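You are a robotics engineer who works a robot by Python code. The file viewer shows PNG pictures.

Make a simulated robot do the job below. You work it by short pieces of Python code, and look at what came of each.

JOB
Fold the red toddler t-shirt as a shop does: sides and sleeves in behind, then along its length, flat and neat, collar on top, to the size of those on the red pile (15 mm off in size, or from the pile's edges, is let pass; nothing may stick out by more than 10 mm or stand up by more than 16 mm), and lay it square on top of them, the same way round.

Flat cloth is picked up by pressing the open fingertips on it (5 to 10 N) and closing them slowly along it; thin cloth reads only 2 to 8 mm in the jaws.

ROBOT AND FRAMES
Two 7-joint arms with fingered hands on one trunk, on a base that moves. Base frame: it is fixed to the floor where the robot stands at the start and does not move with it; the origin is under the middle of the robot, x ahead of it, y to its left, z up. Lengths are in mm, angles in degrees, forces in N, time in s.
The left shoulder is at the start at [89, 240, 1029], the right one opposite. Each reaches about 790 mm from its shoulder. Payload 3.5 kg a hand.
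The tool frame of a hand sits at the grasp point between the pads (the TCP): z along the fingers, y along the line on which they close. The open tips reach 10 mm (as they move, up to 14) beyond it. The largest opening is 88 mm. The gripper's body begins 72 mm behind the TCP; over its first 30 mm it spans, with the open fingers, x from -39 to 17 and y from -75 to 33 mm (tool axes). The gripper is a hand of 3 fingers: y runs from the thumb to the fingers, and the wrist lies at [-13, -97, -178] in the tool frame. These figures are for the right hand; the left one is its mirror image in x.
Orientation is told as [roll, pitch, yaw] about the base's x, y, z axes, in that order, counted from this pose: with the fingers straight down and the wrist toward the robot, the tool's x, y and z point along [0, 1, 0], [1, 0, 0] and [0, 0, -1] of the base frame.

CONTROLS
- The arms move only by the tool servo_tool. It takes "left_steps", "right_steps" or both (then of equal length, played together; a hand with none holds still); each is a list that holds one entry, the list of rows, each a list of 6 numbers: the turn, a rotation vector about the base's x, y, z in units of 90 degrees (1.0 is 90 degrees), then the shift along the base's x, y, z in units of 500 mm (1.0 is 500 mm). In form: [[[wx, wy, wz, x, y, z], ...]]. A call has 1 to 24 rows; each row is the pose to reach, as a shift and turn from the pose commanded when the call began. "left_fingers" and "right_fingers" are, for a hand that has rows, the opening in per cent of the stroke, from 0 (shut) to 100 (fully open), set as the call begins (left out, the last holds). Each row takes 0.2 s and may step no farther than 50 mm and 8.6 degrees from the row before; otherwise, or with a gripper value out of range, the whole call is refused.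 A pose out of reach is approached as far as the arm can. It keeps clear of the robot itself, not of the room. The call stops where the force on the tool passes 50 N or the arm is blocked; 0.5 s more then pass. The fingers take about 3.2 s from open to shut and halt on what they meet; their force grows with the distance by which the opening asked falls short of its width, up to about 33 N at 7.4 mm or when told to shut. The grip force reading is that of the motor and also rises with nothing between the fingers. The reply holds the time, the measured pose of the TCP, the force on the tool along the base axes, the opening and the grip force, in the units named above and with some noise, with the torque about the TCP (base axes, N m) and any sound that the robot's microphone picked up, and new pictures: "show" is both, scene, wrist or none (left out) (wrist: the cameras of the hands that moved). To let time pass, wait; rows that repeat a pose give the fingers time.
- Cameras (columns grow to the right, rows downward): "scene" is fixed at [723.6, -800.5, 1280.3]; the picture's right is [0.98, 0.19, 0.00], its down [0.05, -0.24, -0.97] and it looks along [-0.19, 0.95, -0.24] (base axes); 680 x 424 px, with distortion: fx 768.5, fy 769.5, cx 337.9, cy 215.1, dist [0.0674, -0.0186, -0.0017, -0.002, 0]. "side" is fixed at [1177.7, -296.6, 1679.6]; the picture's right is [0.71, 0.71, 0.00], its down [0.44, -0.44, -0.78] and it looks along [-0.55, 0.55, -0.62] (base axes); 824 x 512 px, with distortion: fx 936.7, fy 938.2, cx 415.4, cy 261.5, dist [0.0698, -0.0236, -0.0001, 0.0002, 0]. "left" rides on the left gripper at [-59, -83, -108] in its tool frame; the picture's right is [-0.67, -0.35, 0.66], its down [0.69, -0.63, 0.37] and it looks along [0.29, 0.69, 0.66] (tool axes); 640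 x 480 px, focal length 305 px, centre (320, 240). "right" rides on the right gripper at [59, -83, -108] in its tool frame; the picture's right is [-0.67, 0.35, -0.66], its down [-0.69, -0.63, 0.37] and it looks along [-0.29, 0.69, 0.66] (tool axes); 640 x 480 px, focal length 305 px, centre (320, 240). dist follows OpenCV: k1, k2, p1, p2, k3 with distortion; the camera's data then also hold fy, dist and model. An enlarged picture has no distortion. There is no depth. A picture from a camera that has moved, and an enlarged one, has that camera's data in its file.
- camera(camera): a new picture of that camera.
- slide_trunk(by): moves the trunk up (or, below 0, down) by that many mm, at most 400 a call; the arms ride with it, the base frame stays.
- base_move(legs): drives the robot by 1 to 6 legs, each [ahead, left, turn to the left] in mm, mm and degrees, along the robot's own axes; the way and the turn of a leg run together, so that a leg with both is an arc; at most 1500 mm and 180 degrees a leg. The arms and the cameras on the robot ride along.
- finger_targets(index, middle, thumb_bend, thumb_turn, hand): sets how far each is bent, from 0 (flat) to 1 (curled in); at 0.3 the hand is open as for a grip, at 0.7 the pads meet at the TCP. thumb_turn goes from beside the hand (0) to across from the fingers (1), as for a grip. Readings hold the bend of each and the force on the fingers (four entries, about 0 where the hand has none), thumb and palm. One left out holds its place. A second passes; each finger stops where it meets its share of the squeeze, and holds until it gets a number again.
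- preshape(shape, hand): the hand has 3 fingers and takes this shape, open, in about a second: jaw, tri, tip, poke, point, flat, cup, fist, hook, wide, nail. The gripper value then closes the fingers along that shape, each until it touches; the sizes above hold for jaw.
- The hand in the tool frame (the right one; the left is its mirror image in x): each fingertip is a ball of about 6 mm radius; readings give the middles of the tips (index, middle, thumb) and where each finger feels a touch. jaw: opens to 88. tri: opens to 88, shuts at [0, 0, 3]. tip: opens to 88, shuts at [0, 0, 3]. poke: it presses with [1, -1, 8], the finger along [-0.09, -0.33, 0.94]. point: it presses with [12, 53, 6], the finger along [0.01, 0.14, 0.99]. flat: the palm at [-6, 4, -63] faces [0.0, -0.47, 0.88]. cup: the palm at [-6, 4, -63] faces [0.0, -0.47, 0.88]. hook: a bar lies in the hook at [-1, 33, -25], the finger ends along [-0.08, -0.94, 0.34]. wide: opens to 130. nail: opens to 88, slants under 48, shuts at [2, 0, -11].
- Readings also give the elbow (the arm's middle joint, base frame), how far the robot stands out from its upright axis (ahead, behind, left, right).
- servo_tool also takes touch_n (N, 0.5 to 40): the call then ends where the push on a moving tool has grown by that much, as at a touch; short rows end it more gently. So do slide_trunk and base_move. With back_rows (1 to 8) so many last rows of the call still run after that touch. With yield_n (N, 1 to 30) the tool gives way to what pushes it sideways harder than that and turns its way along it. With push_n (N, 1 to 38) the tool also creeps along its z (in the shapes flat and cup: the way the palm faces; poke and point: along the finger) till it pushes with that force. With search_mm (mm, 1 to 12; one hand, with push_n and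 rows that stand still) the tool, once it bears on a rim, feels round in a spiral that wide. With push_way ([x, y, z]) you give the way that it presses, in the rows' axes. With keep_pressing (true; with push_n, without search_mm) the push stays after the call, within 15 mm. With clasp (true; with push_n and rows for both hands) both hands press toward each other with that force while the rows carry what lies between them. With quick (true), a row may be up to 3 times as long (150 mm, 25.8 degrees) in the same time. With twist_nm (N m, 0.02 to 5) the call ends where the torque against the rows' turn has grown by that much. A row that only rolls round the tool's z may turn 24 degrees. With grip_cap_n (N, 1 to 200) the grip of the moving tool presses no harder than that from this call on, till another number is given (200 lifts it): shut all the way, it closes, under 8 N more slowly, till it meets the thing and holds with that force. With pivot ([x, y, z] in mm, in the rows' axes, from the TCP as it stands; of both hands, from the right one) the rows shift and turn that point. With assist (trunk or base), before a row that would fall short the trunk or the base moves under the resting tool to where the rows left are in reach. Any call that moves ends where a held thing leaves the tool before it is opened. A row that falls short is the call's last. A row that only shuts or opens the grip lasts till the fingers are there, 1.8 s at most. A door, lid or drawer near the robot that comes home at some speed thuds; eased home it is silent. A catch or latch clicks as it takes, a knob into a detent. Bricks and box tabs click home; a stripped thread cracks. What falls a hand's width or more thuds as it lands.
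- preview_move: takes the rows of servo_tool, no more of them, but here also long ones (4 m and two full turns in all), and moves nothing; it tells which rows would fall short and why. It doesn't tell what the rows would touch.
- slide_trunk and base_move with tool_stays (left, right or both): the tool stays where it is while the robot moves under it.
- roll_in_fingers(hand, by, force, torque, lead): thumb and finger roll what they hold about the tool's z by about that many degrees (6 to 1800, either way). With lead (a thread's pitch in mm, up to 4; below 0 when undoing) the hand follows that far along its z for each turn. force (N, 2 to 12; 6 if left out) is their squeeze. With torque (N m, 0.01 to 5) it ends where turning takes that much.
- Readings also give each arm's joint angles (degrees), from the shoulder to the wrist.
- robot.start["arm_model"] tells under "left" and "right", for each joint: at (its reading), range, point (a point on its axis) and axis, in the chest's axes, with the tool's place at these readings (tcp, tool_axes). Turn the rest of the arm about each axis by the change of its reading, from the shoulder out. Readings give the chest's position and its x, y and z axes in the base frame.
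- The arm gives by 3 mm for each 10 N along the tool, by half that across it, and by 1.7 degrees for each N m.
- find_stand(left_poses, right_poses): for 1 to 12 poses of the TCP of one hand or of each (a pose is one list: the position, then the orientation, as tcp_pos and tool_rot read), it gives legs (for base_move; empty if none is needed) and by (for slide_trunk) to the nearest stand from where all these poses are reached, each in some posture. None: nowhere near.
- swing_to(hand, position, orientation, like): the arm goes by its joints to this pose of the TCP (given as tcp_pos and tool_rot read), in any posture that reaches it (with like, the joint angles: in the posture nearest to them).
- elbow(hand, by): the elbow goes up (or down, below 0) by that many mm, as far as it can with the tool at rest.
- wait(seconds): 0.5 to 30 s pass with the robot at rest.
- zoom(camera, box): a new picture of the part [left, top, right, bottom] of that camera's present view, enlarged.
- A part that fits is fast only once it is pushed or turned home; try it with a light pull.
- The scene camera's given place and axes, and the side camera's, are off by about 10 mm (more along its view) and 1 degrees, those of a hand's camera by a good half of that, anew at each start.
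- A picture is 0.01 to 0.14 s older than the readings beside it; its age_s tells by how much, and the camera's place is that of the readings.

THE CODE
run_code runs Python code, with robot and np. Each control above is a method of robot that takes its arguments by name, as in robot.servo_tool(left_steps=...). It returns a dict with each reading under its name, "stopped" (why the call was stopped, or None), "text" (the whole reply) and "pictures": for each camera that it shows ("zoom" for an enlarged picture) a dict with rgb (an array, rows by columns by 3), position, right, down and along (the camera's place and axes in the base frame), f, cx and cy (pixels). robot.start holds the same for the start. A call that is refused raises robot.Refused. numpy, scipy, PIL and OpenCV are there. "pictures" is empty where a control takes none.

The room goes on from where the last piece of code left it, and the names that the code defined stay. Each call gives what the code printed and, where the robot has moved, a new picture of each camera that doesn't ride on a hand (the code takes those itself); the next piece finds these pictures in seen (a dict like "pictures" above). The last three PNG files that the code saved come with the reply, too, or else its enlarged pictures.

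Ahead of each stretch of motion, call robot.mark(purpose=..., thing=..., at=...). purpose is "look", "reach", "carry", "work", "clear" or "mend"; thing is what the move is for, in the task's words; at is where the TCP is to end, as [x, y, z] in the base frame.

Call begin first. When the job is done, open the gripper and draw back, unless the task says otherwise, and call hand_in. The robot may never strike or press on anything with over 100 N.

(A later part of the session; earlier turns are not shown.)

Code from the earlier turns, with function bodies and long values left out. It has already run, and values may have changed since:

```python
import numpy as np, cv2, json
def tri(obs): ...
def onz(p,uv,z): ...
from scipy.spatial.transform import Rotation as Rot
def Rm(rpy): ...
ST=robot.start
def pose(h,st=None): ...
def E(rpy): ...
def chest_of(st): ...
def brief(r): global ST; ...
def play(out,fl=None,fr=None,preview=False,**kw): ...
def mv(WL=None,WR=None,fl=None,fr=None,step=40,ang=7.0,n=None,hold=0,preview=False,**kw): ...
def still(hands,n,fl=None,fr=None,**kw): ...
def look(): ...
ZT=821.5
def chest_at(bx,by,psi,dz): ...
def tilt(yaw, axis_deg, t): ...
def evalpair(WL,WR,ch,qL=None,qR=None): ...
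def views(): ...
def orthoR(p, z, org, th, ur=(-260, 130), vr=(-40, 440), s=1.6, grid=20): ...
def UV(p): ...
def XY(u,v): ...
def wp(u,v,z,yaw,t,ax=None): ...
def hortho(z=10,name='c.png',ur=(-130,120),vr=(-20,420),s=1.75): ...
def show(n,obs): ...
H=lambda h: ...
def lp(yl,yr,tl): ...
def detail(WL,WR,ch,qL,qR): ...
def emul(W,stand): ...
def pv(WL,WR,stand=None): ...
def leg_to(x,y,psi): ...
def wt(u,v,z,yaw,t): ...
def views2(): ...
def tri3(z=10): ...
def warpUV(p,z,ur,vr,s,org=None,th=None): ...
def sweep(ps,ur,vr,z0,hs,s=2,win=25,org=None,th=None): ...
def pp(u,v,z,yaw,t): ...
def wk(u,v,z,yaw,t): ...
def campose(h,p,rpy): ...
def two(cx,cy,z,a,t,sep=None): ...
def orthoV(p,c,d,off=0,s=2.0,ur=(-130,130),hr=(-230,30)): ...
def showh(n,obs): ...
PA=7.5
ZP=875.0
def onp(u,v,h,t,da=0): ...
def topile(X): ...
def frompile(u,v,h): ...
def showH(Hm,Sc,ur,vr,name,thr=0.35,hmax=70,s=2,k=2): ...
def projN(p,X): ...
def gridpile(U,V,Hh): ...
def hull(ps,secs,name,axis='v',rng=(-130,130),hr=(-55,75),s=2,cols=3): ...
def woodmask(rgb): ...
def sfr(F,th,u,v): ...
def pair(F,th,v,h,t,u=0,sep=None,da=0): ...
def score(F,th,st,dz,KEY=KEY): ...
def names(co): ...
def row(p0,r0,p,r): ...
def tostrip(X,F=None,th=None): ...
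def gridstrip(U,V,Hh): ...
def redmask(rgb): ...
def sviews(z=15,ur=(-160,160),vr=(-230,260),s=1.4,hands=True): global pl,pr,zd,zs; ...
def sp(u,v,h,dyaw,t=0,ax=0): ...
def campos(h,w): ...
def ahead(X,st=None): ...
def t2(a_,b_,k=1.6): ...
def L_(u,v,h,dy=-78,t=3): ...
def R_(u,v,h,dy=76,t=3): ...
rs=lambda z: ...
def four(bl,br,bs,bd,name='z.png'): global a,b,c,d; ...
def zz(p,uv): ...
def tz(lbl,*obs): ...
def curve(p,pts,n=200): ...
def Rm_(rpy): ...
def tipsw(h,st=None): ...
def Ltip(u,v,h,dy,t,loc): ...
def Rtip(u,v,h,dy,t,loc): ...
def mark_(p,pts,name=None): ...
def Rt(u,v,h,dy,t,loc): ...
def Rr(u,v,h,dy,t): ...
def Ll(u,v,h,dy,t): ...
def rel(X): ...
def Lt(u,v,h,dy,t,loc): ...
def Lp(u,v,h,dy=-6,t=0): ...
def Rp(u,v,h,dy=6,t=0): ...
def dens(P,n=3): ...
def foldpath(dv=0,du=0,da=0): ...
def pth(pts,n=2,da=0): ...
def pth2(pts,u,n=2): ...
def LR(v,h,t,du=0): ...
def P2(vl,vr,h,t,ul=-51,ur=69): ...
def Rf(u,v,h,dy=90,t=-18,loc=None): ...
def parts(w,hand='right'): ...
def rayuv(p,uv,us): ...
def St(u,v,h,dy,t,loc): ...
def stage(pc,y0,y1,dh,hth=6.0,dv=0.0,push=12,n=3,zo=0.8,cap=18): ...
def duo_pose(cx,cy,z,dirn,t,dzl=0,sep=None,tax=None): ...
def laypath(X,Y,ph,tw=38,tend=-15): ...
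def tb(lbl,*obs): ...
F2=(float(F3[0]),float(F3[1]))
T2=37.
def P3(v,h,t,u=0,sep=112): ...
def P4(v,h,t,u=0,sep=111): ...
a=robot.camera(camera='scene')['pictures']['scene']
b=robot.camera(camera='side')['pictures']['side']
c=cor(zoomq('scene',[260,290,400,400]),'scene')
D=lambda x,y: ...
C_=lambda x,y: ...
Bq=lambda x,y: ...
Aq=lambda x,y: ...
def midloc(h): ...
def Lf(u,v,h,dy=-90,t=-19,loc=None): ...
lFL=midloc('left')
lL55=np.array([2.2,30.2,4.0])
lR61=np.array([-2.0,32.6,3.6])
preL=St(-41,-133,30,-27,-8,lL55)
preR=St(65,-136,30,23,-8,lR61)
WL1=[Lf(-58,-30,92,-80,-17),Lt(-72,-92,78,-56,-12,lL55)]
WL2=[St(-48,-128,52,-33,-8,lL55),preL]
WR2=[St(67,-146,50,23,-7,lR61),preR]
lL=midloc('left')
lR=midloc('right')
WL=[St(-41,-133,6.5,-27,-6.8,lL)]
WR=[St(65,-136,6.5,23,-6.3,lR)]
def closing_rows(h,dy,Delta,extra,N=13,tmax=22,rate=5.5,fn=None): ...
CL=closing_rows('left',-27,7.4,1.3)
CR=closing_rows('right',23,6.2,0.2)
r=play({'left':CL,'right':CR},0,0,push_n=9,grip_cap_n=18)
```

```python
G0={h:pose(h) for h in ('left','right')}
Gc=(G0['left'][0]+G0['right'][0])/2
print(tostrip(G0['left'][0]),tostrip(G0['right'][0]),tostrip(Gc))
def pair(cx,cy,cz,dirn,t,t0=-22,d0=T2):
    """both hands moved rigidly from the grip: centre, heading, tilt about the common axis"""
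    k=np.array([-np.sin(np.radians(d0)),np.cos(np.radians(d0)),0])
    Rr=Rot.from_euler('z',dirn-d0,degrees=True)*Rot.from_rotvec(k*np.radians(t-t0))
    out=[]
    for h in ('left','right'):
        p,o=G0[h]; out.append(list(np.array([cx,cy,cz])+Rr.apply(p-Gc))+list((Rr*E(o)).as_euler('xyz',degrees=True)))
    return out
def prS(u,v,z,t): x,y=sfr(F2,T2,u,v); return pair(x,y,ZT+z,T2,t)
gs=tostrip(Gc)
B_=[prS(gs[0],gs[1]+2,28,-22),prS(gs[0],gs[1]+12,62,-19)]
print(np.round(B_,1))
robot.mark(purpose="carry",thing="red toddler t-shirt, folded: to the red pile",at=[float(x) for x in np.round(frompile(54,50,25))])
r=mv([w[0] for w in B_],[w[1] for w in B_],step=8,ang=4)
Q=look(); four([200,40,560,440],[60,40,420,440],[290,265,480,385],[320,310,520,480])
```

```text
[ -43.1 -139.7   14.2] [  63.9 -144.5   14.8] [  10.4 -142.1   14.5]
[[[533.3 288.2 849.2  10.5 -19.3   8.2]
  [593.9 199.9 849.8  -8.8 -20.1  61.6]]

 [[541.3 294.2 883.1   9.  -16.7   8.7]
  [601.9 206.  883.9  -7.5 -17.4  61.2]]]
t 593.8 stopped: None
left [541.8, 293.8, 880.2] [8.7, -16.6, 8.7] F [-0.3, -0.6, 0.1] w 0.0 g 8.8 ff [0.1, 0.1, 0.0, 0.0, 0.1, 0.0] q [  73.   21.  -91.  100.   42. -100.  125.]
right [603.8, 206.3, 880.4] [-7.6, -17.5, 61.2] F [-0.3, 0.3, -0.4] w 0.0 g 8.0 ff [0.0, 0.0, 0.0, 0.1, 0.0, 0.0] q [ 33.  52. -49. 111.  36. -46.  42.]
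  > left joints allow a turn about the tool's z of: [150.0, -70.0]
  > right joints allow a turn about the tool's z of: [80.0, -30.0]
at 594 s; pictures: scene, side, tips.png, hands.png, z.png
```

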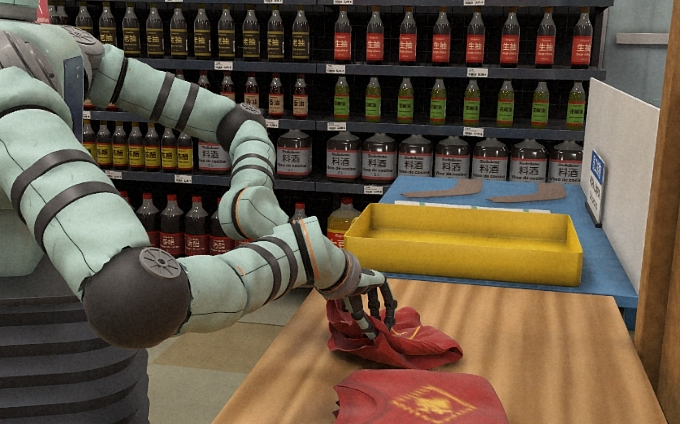

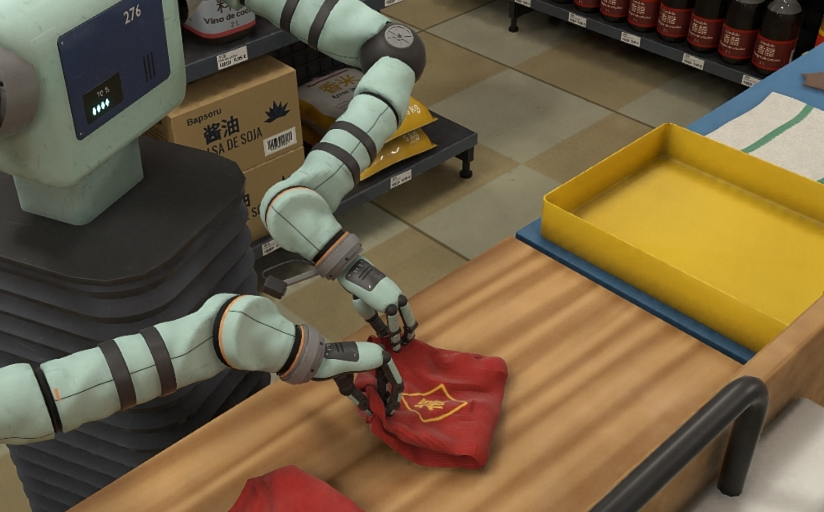

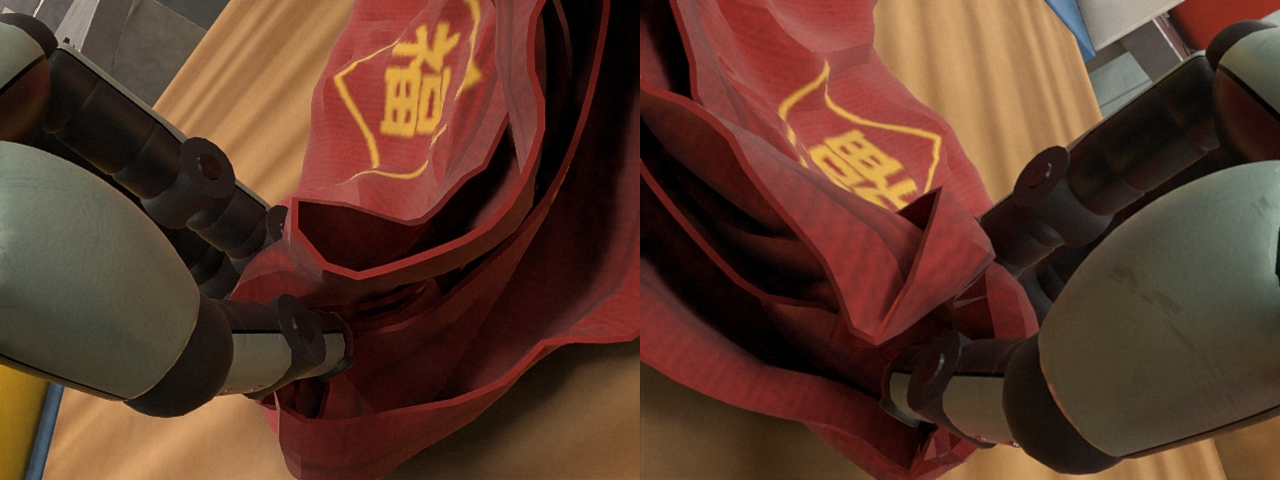

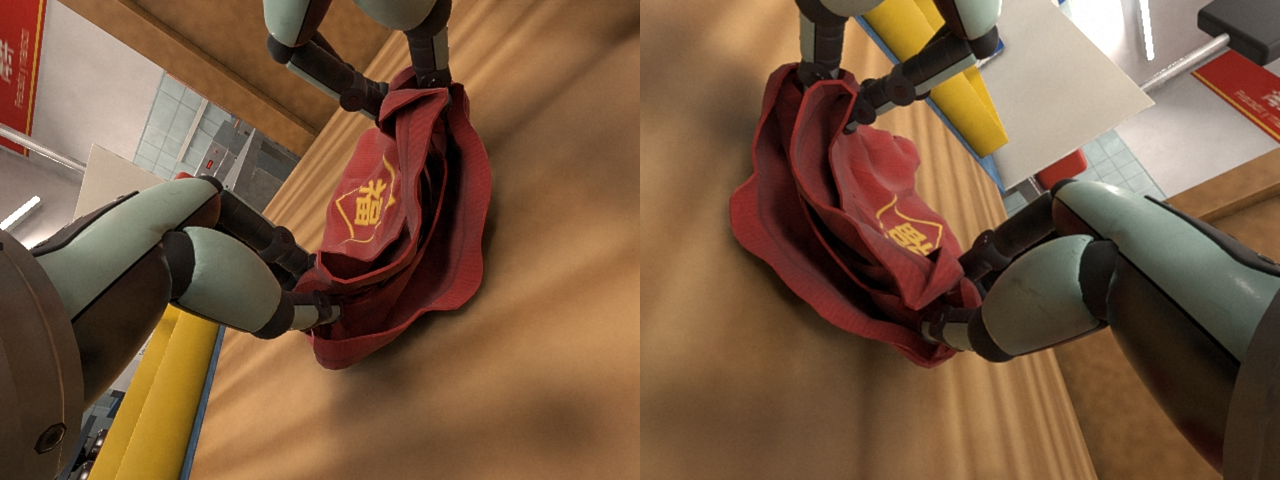

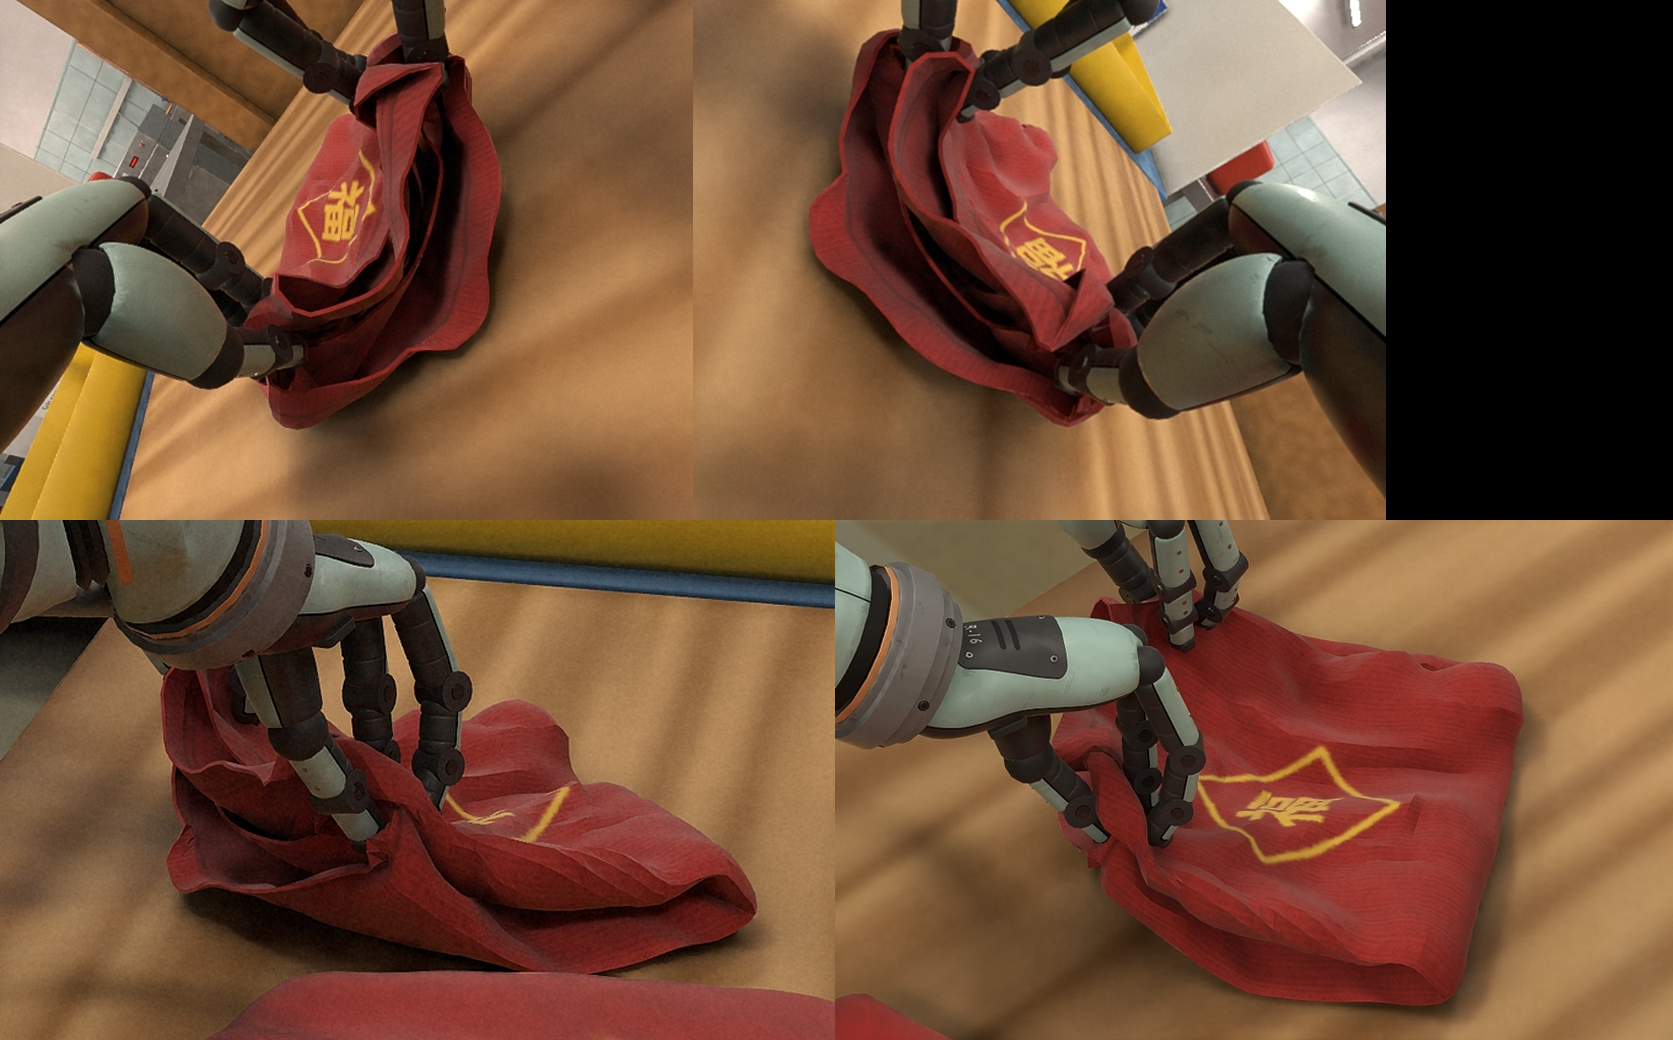

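```python
print(ST['left_fingertips'],ST['right_fingertips'])
def prP(u,v,z,t,da=0): x,y,_=frompile(u,v,0); return pair(x,y,ZP+z,PA+da,t)
def pp(u,v,h,dy,t,loc,ax=0):
    """tool point loc at pile (u,v), ball underside h over the pile; yaw PA+dy, tilt t about the axis across PA+ax"""
    o=tilt(PA+dy,PA+ax,t); return list(frompile(u,v,h+6)-Rm_(o)@np.array(loc,float))+o
lay=[prP(0,185,195,-4),prP(0,183,150,-6),prP(0,140,110,-14),prP(0,90,70,-22),prP(0,59,22,-26)]
lFR=lFL*[-1,1,1]
park_R=pp(110,40,80,20,-5,[0,26,3]); park_L=pp(-110,40,80,-25,-5,[0,26,3])
for st_ in [(90,20,0),(120,40,0),(140,60,0),(150,30,5),(120,0,7.5),(160,0,7.5),(170,80,-5)]:
    ch=chest_at(*st_,181)
    e1=evalpair([w[0] for w in lay],[w[1] for w in lay],ch,ST['left_joint angles'],ST['right_joint angles'])
    WLf=[pp(-60,100,70,-50,-12,lFL,-50),pp(-45,180,50,-75,-19,lFL,-75),pp(-45,180,8,-75,-21,lFL,-75),pp(20,180,8,-75,-21,lFL,-75)]
    WRb=[park_R,pp(-41,120,40,8,8,[0,26,3]),pp(-41,120,10,8,8,[0,26,3]),pp(55,-15,8,23,4,[0,26,3])]
    e2=evalpair(WLf,WRb,ch,ST['left_joint angles'],ST['right_joint angles'])
    WRf=[pp(60,100,70,50,-12,lFR,50),pp(45,180,50,75,-19,lFR,75),pp(45,180,8,75,-21,lFR,75),pp(-20,180,8,75,-21,lFR,75)]
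    WLb=[park_L,pp(41,120,40,-8,8,[0,26,3]),pp(41,120,10,-8,8,[0,26,3]),pp(-55,-15,8,-23,4,[0,26,3])]
    e3=evalpair(WLb,WRf,ch,ST['left_joint angles'],ST['right_joint angles'])
    print(st_,e1,e2,e3)
```

```text
[[-7.1, -1.3, 3.7], [7.8, -0.3, 4.3], [-0.9, -11.7, 2.8]] [[6.4, 2.6, 4.4], [-10.1, 4.3, 5.1], [0.7, -13.1, 2.9]]
(90, 20, 0) (0, 44, 17) (16, 0, 36) (75, 15, 36)
(120, 40, 0) (0, 37, 17) (0, 27, 36) (45, 2, 36)
(140, 60, 0) (0, 32, 17) (0, 22, 36) (27, 13, 36)
(150, 30, 5) (0, 27, 17) (0, 17, 36) (0, 20, 36)
(120, 0, 7.5) (0, 32, 17) (16, 12, 36) (13, 0, 36)
(160, 0, 7.5) (0, 25, 17) (0, 13, 36) (0, 18, 36)
(170, 80, -5) (0, 29, 17) (0, 19, 36) (21, 6, 36)
at 594 s; pictures: none, as the robot has not moved
```

```python
def prS2(u,v,z,t,dirn): x,y=sfr(F2,T2,u,v); return pair(x,y,ZT+z,dirn,t)
UP=[prS2(10,-100,105,-16,T2),prS2(9,-55,150,-13,T2-1),prS2(6,-15,190,-10,T2-5),prS2(3,5,250,-8,25.7)]
print(evalpair([w[0] for w in UP],[w[1] for w in UP],chest_of(ST),ST['left_joint angles'],ST['right_joint angles']))
pv([w[0] for w in UP],[w[1] for w in UP])
r=mv([w[0] for w in UP[:3]],[w[1] for w in UP[:3]],step=14,ang=4)
print(ST['left_fingertips'],ST['right_fingertips'])
Q=look(); four([200,40,560,440],[60,40,420,440],[300,215,530,385],[370,250,600,480])
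```

```text
(0, 36, 17)
['every row is in reach']
t 597.7 stopped: None
left [634.9, 370.4, 1010.9] [4.6, -8.9, 4.9] F [-0.8, -1.2, -1.6] w 0.0 g 8.5 ff [0.0, 0.0, 0.0, 0.0, 0.0, 0.1] q [ 87.  34. -80.  89.  65. -75.  89.]
right [686.8, 276.7, 1011.9] [-3.5, -9.2, 55.3] F [-0.7, 0.1, 0.1] w 0.0 g 8.1 ff [0.0, 0.0, 0.0, 0.0, 0.1, 0.0] q [ 64.  47. -52.  93.  71. -66.  42.]
  > left joints allow a turn about the tool's z of: [100.0, -80.0]
  > right joints allow a turn about the tool's z of: [70.0, -90.0]
[[-7.1, -1.3, 3.7], [7.8, -0.3, 4.3], [-0.9, -11.7, 2.8]] [[6.4, 2.6, 4.4], [-10.1, 4.3, 5.1], [0.7, -13.1, 2.9]]
at 598 s; pictures: scene, side, tips.png, hands.png, z.png
```

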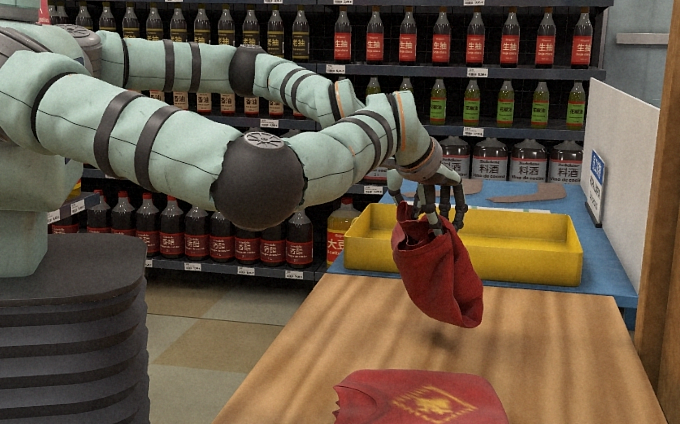

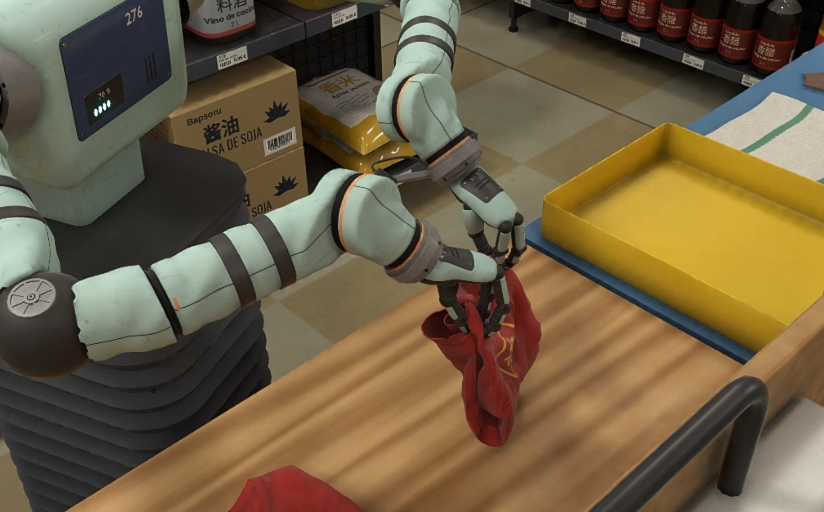

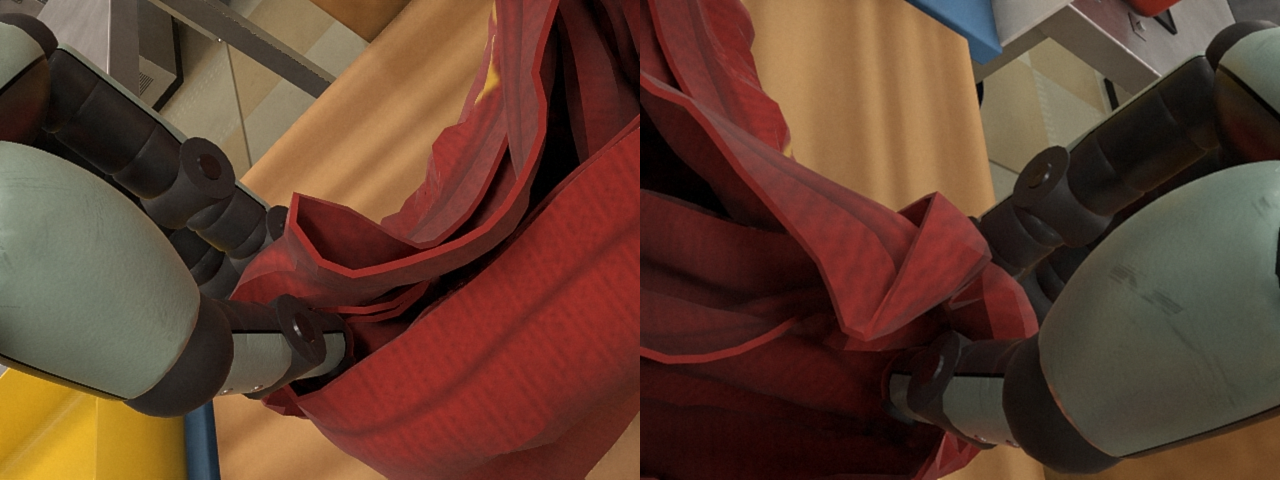

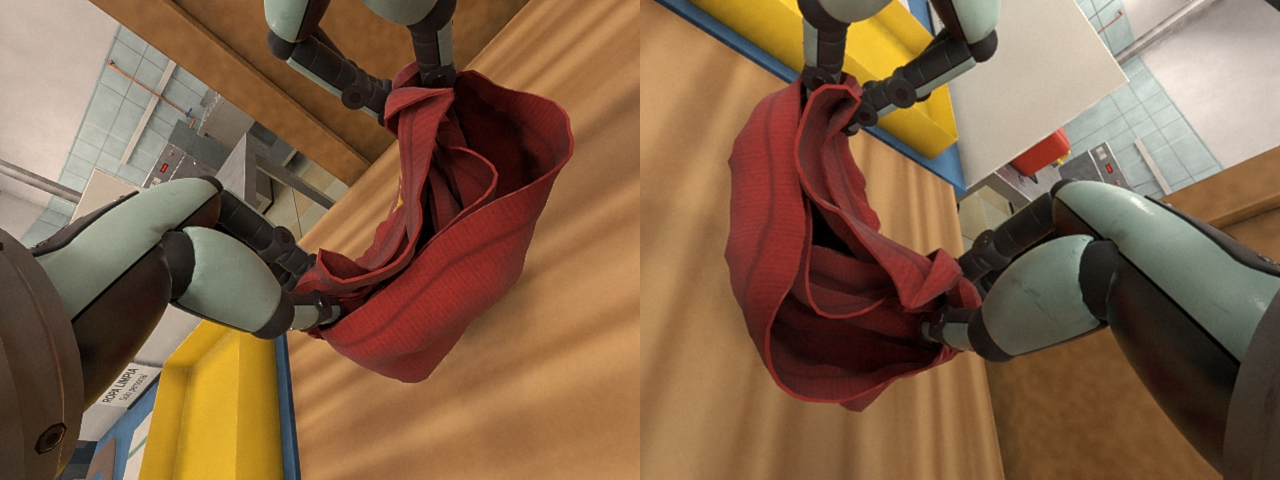

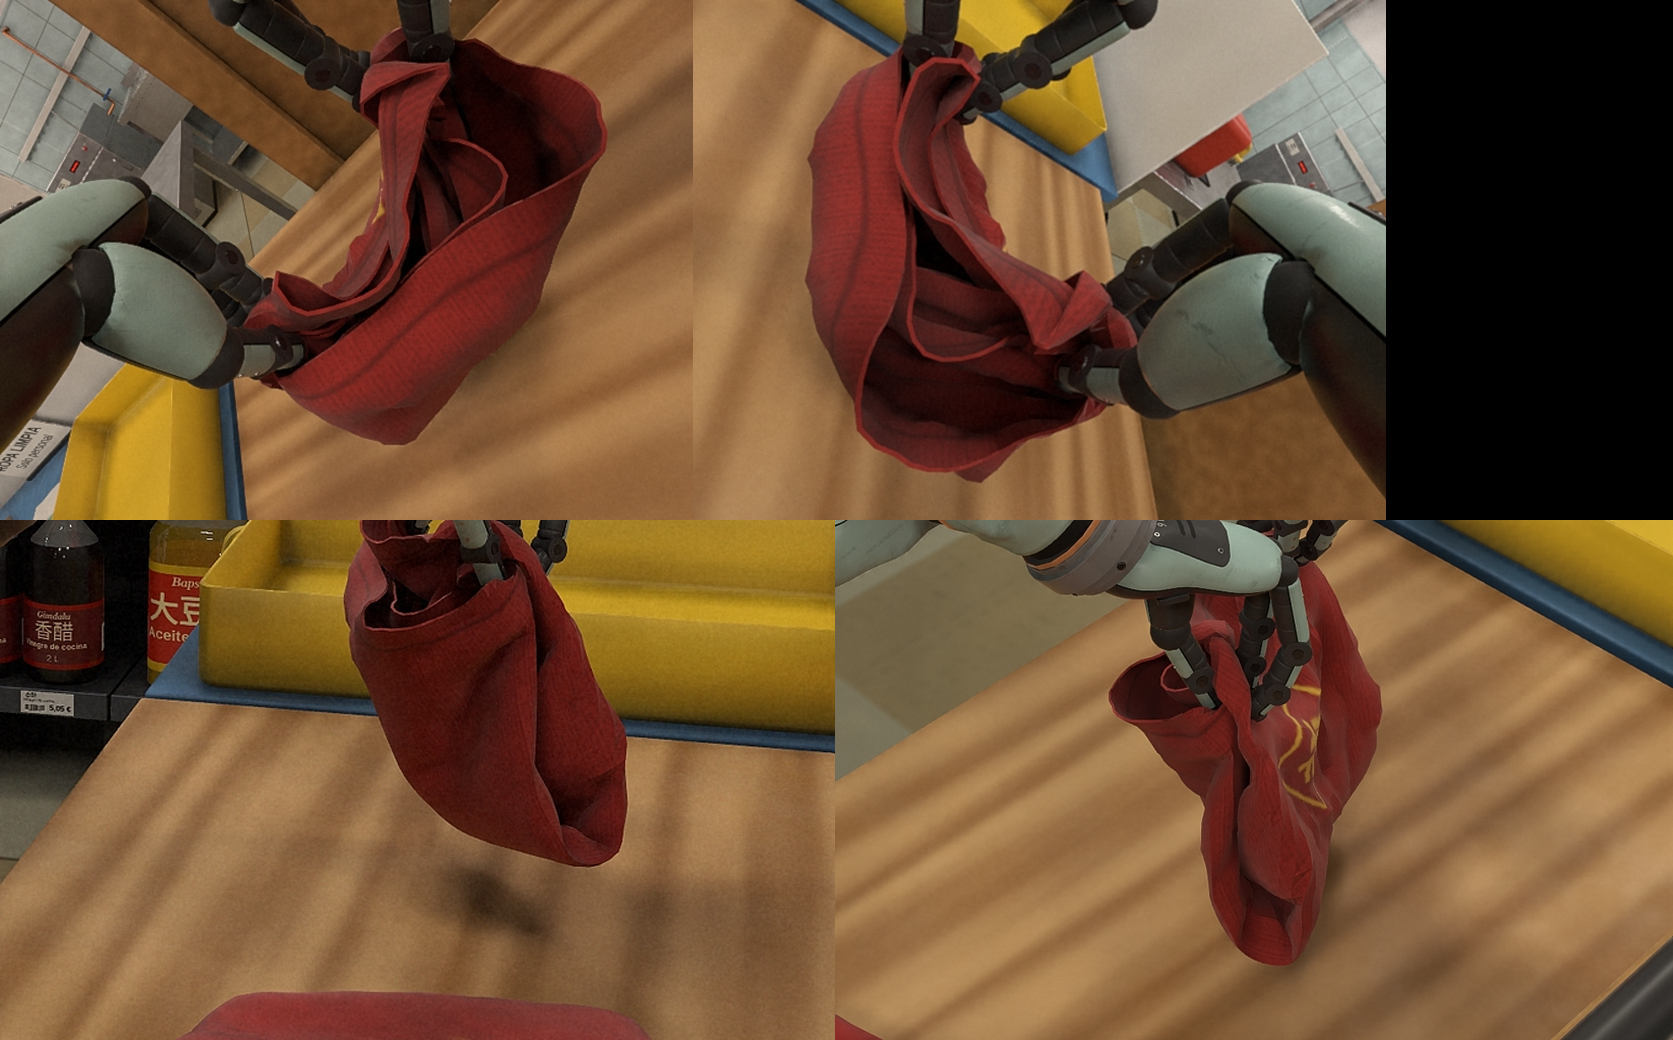

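```python
tz('fold R low',C_(590,865),D(1272,964))
tz('fold L low',Aq(402,443),Bq(810,160))
tz('fold R low2',Aq(540,300),Bq(978,481))
tz('pouch',C_(365,627),D(1111,715),Bq(860,432))
tz('print tip',D(1326,806),Aq(335,283))
print(tostrip(pose('left')[0]),tostrip(pose('right')[0]))
```

```text
fold R low [101.7   1.1  51.8] [0.8, 0.8]
fold L low [-75.3 -18.8 100.1] [0.3, 0.3]
fold R low2 [-115.2 -304.6  620.9] [28.3, 28.3]
pouch [ 40.3 -86.6 157.6] [4.4, 5.4, 1.9]
print tip [ 5.2 37.9 98.7] [27.7, 27.7]
[-47.6  -7.1 189.4] [ 58.5 -22.1 190.4]
at 598 s; pictures: none, as the robot has not moved
```

```python
uu=np.array([np.sin(np.radians(T2)),-np.cos(np.radians(T2)),0])
G0={'left':(G0['left'][0]-3.5*uu,G0['left'][1]),'right':(G0['right'][0]+3.5*uu,G0['right'][1])}
W=prS2(3,0,235,-8,25.7)
r=mv([W[0]],[W[1]],step=14,ang=4)
lg=leg_to(145,30,4); print(lg)
r=robot.base_move(legs=[lg]); brief(r); print(ST['robot x, y, heading'])
print(topile(pose('left')[0]),topile(pose('right')[0]))
Q=look()
four([200,40,600,460],[40,40,440,460],[310,200,560,424],[200,290,500,512])
```

```text
t 599.8 stopped: None
left [648.0, 386.0, 1055.7] [4.0, -7.0, -1.5] F [0.2, -0.7, -0.2] w 0.0 g 7.9 ff [0.1, 0.1, 0.1, 0.1, 0.1, 0.0] q [ 91.  37. -76.  85.  75. -69.  72.]
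right [693.4, 282.6, 1057.1] [-3.1, -7.0, 49.2] F [-0.8, -0.1, 0.4] w 0.0 g 8.4 ff [0.0, 0.1, 0.0, 0.0, 0.0, 0.0] q [ 71.  46. -52.  91.  76. -76.  52.]
  > left joints allow a turn about the tool's z of: [80.0, -80.0]
  > right joints allow a turn about the tool's z of: [80.0, -90.0]
[26.715461349466715, -133.75760413072246, -18.2]
t 601.8 stopped: None
left [748.2, 77.0, 1055.4] [4.0, -6.8, -20.0] F [-0.4, 0.2, 1.5] w 0.0 g 7.8 ff [0.0, 0.1, 0.0, 0.0, 0.1, 0.1] q [ 90.  37. -76.  84.  75. -69.  71.]
right [759.6, -36.2, 1057.1] [-3.0, -7.1, 31.2] F [0.8, -0.6, 1.4] w 0.0 g 7.5 ff [0.1, 0.1, 0.0, 0.1, 0.0, 0.0] q [ 71.  46. -52.  91.  76. -76.  52.]
[146.6, 27.5, 4.1]
[-56.3 181.6 180.4] [ 57.4 178.1 182.1]
at 603 s; pictures: scene, side, tips.png, hands.png, z.png
```

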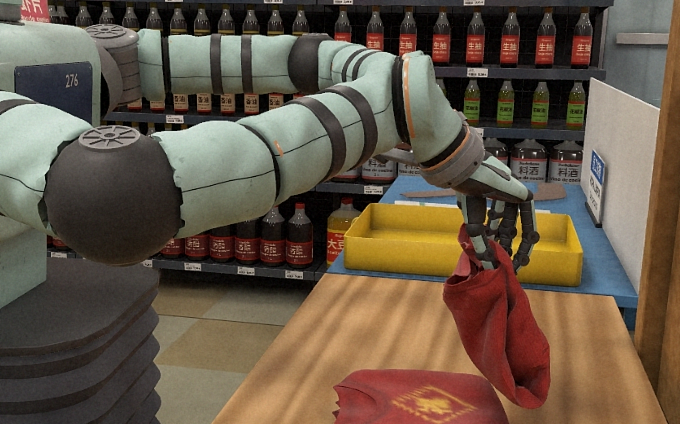

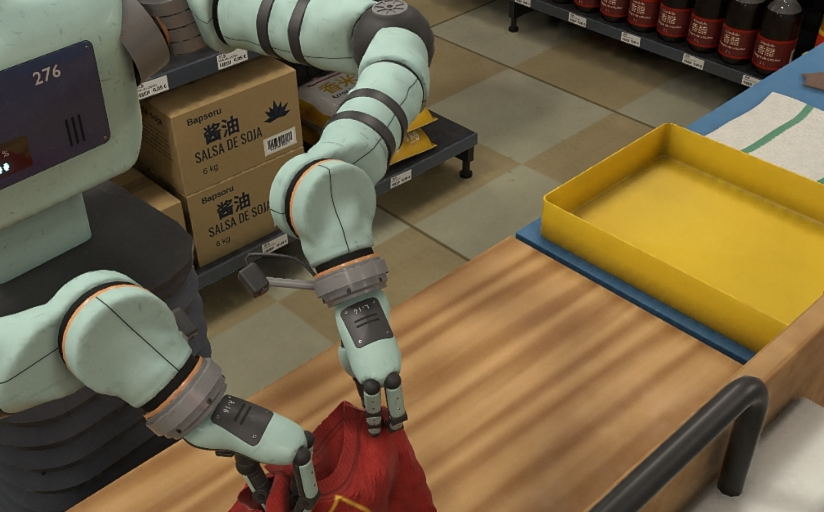

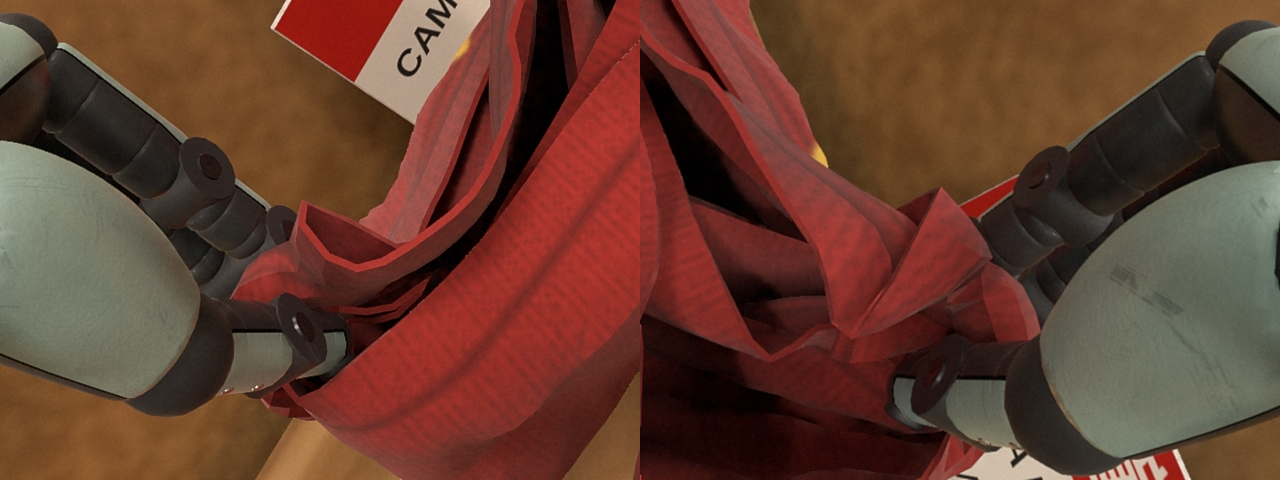

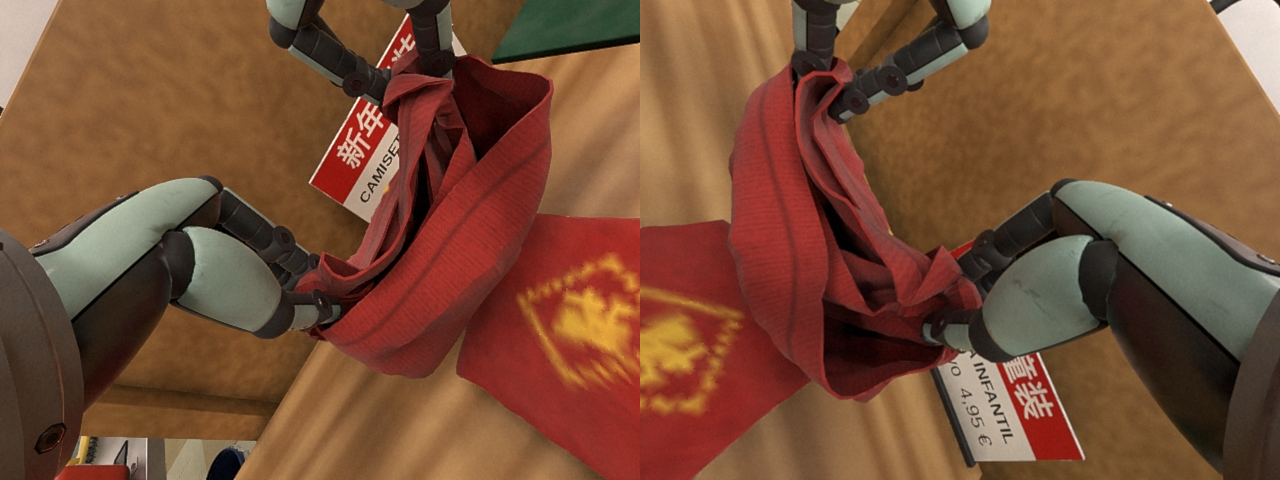

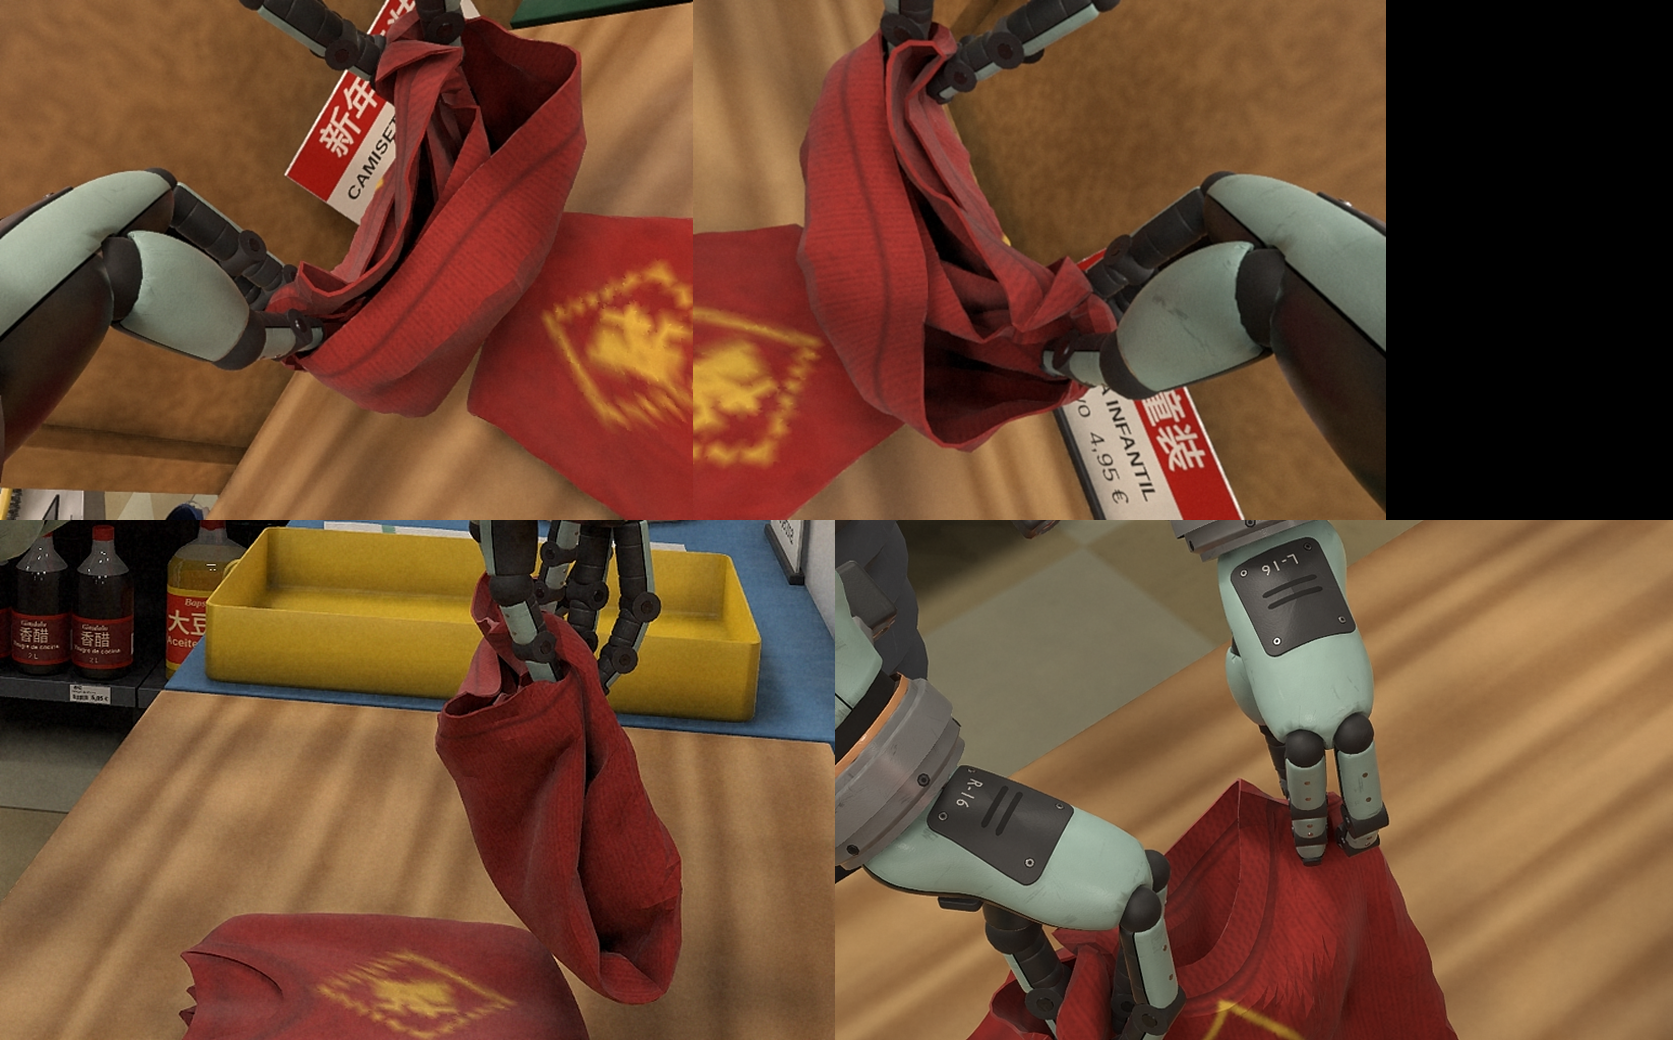

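```python
def tp(lbl,*obs):
    X,e=tri([zz(p,uv) for p,uv in obs]); print(lbl,topile(X),e); return X
def rayP(p,uv,us):
    A=topile(onz(*zz(p,uv),ZP)); C=topile(p['position'])
    return [list(np.round(C+(A-C)*(u-C[0])/(A[0]-C[0]),0)) for u in us]
def onP(p,uv,h=0): return list(topile(onz(*zz(p,uv),ZP+h)))
print('fold R low',rayP(c,(640,1003-520),[80,95]))
print('fold R front',rayP(c,(680,880-520),[-80,0,90]))
print('back bulge',rayP(c,(520,915-520),[-20,20,60]))
tp('fold R',C_(640,1003),Bq(965,451))
print('fold L',rayP(a,(420,417),[-70,-80,-90]))
print('pile far-left',onP(a,(470,410),-3),onP(b,(800-693,226),-3))
print('pile left edge',onP(a,(620,520),-3),onP(b,(700-693,232),-3))
print('pile right edge',onP(a,(570,211),-3),onP(a,(690,217),-3),onP(b,(895-693,430),-3),onP(b,(800-693,517),-3))
```

```text
fold R low [[np.float64(80.0), np.float64(210.0), np.float64(37.0)], [np.float64(95.0), np.float64(207.0), np.float64(45.0)]]
fold R front [[np.float64(-80.0), np.float64(261.0), np.float64(28.0)], [np.float64(0.0), np.float64(242.0), np.float64(62.0)], [np.float64(90.0), np.float64(221.0), np.float64(100.0)]]
back bulge [[np.float64(-20.0), np.float64(170.0), np.float64(32.0)], [np.float64(20.0), np.float64(165.0), np.float64(50.0)], [np.float64(60.0), np.float64(159.0), np.float64(68.0)]]
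fold R [103.6 199.7  46.3] [6.1, 6.1]
fold L [[np.float64(-70.0), np.float64(129.0), np.float64(153.0)], [np.float64(-80.0), np.float64(156.0), np.float64(106.0)], [np.float64(-90.0), np.float64(184.0), np.float64(58.0)]]
pile far-left [np.float64(-78.2), np.float64(188.0), np.float64(-3.0)] [np.float64(-77.8), np.float64(189.5), np.float64(-3.0)]
pile left edge [np.float64(-85.2), np.float64(100.6), np.float64(-3.0)] [np.float64(-84.3), np.float64(141.0), np.float64(-3.0)]
pile right edge [np.float64(78.5), np.float64(181.9), np.float64(-3.0)] [np.float64(83.3), np.float64(121.9), np.float64(-3.0)] [np.float64(74.9), np.float64(184.6), np.float64(-3.0)] [np.float64(84.1), np.float64(125.3), np.float64(-3.0)]
at 603 s; pictures: none, as the robot has not moved
```

```python
LY=[prP(-4,186,152,-8,-4),prP(-4,168,130,-10,-4),prP(-3,132,116,-14,-3),prP(-1,100,96,-18,-1)]
print(evalpair([w[0] for w in LY],[w[1] for w in LY],chest_of(ST),ST['left_joint angles'],ST['right_joint angles']))
robot.mark(purpose="carry",thing="red toddler t-shirt, folded: lay it on the red pile",at=[float(x) for x in np.round(prP(0,59,20,-24)[1][:3])])
r=mv([w[0] for w in LY],[w[1] for w in LY],step=11,ang=4)
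print(topile(pose('left')[0]),topile(pose('right')[0]))
Q=look()
four([180,20,620,460],[20,20,460,460],[310,250,540,424],[200,380,440,512])
```

```text
(0, 29, 24)
t 606.8 stopped: None
left [670.2, 70.9, 970.5] [8.5, -15.6, -21.8] F [0.0, -0.5, 0.7] w 0.0 g 7.4 ff [0.0, 0.1, 0.0, 0.0, 0.1, 0.0] q [ 76.  38. -79. 107.  46. -79.  95.]
right [678.7, -43.2, 971.5] [-7.0, -16.6, 30.4] F [0.3, 1.7, 1.7] w 0.0 g 7.6 ff [0.0, 0.0, 0.0, 0.0, 0.1, 0.0] q [ 52.  51. -54. 116.  44. -73.  70.]
  > left joints allow a turn about the tool's z of: [50.0, -80.0]
  > right joints allow a turn about the tool's z of: [80.0, -250.0]
[-60.4 103.5  95.5] [53.8 97.  96.5]
at 607 s; pictures: scene, side, tips.png, hands.png, z.png
```

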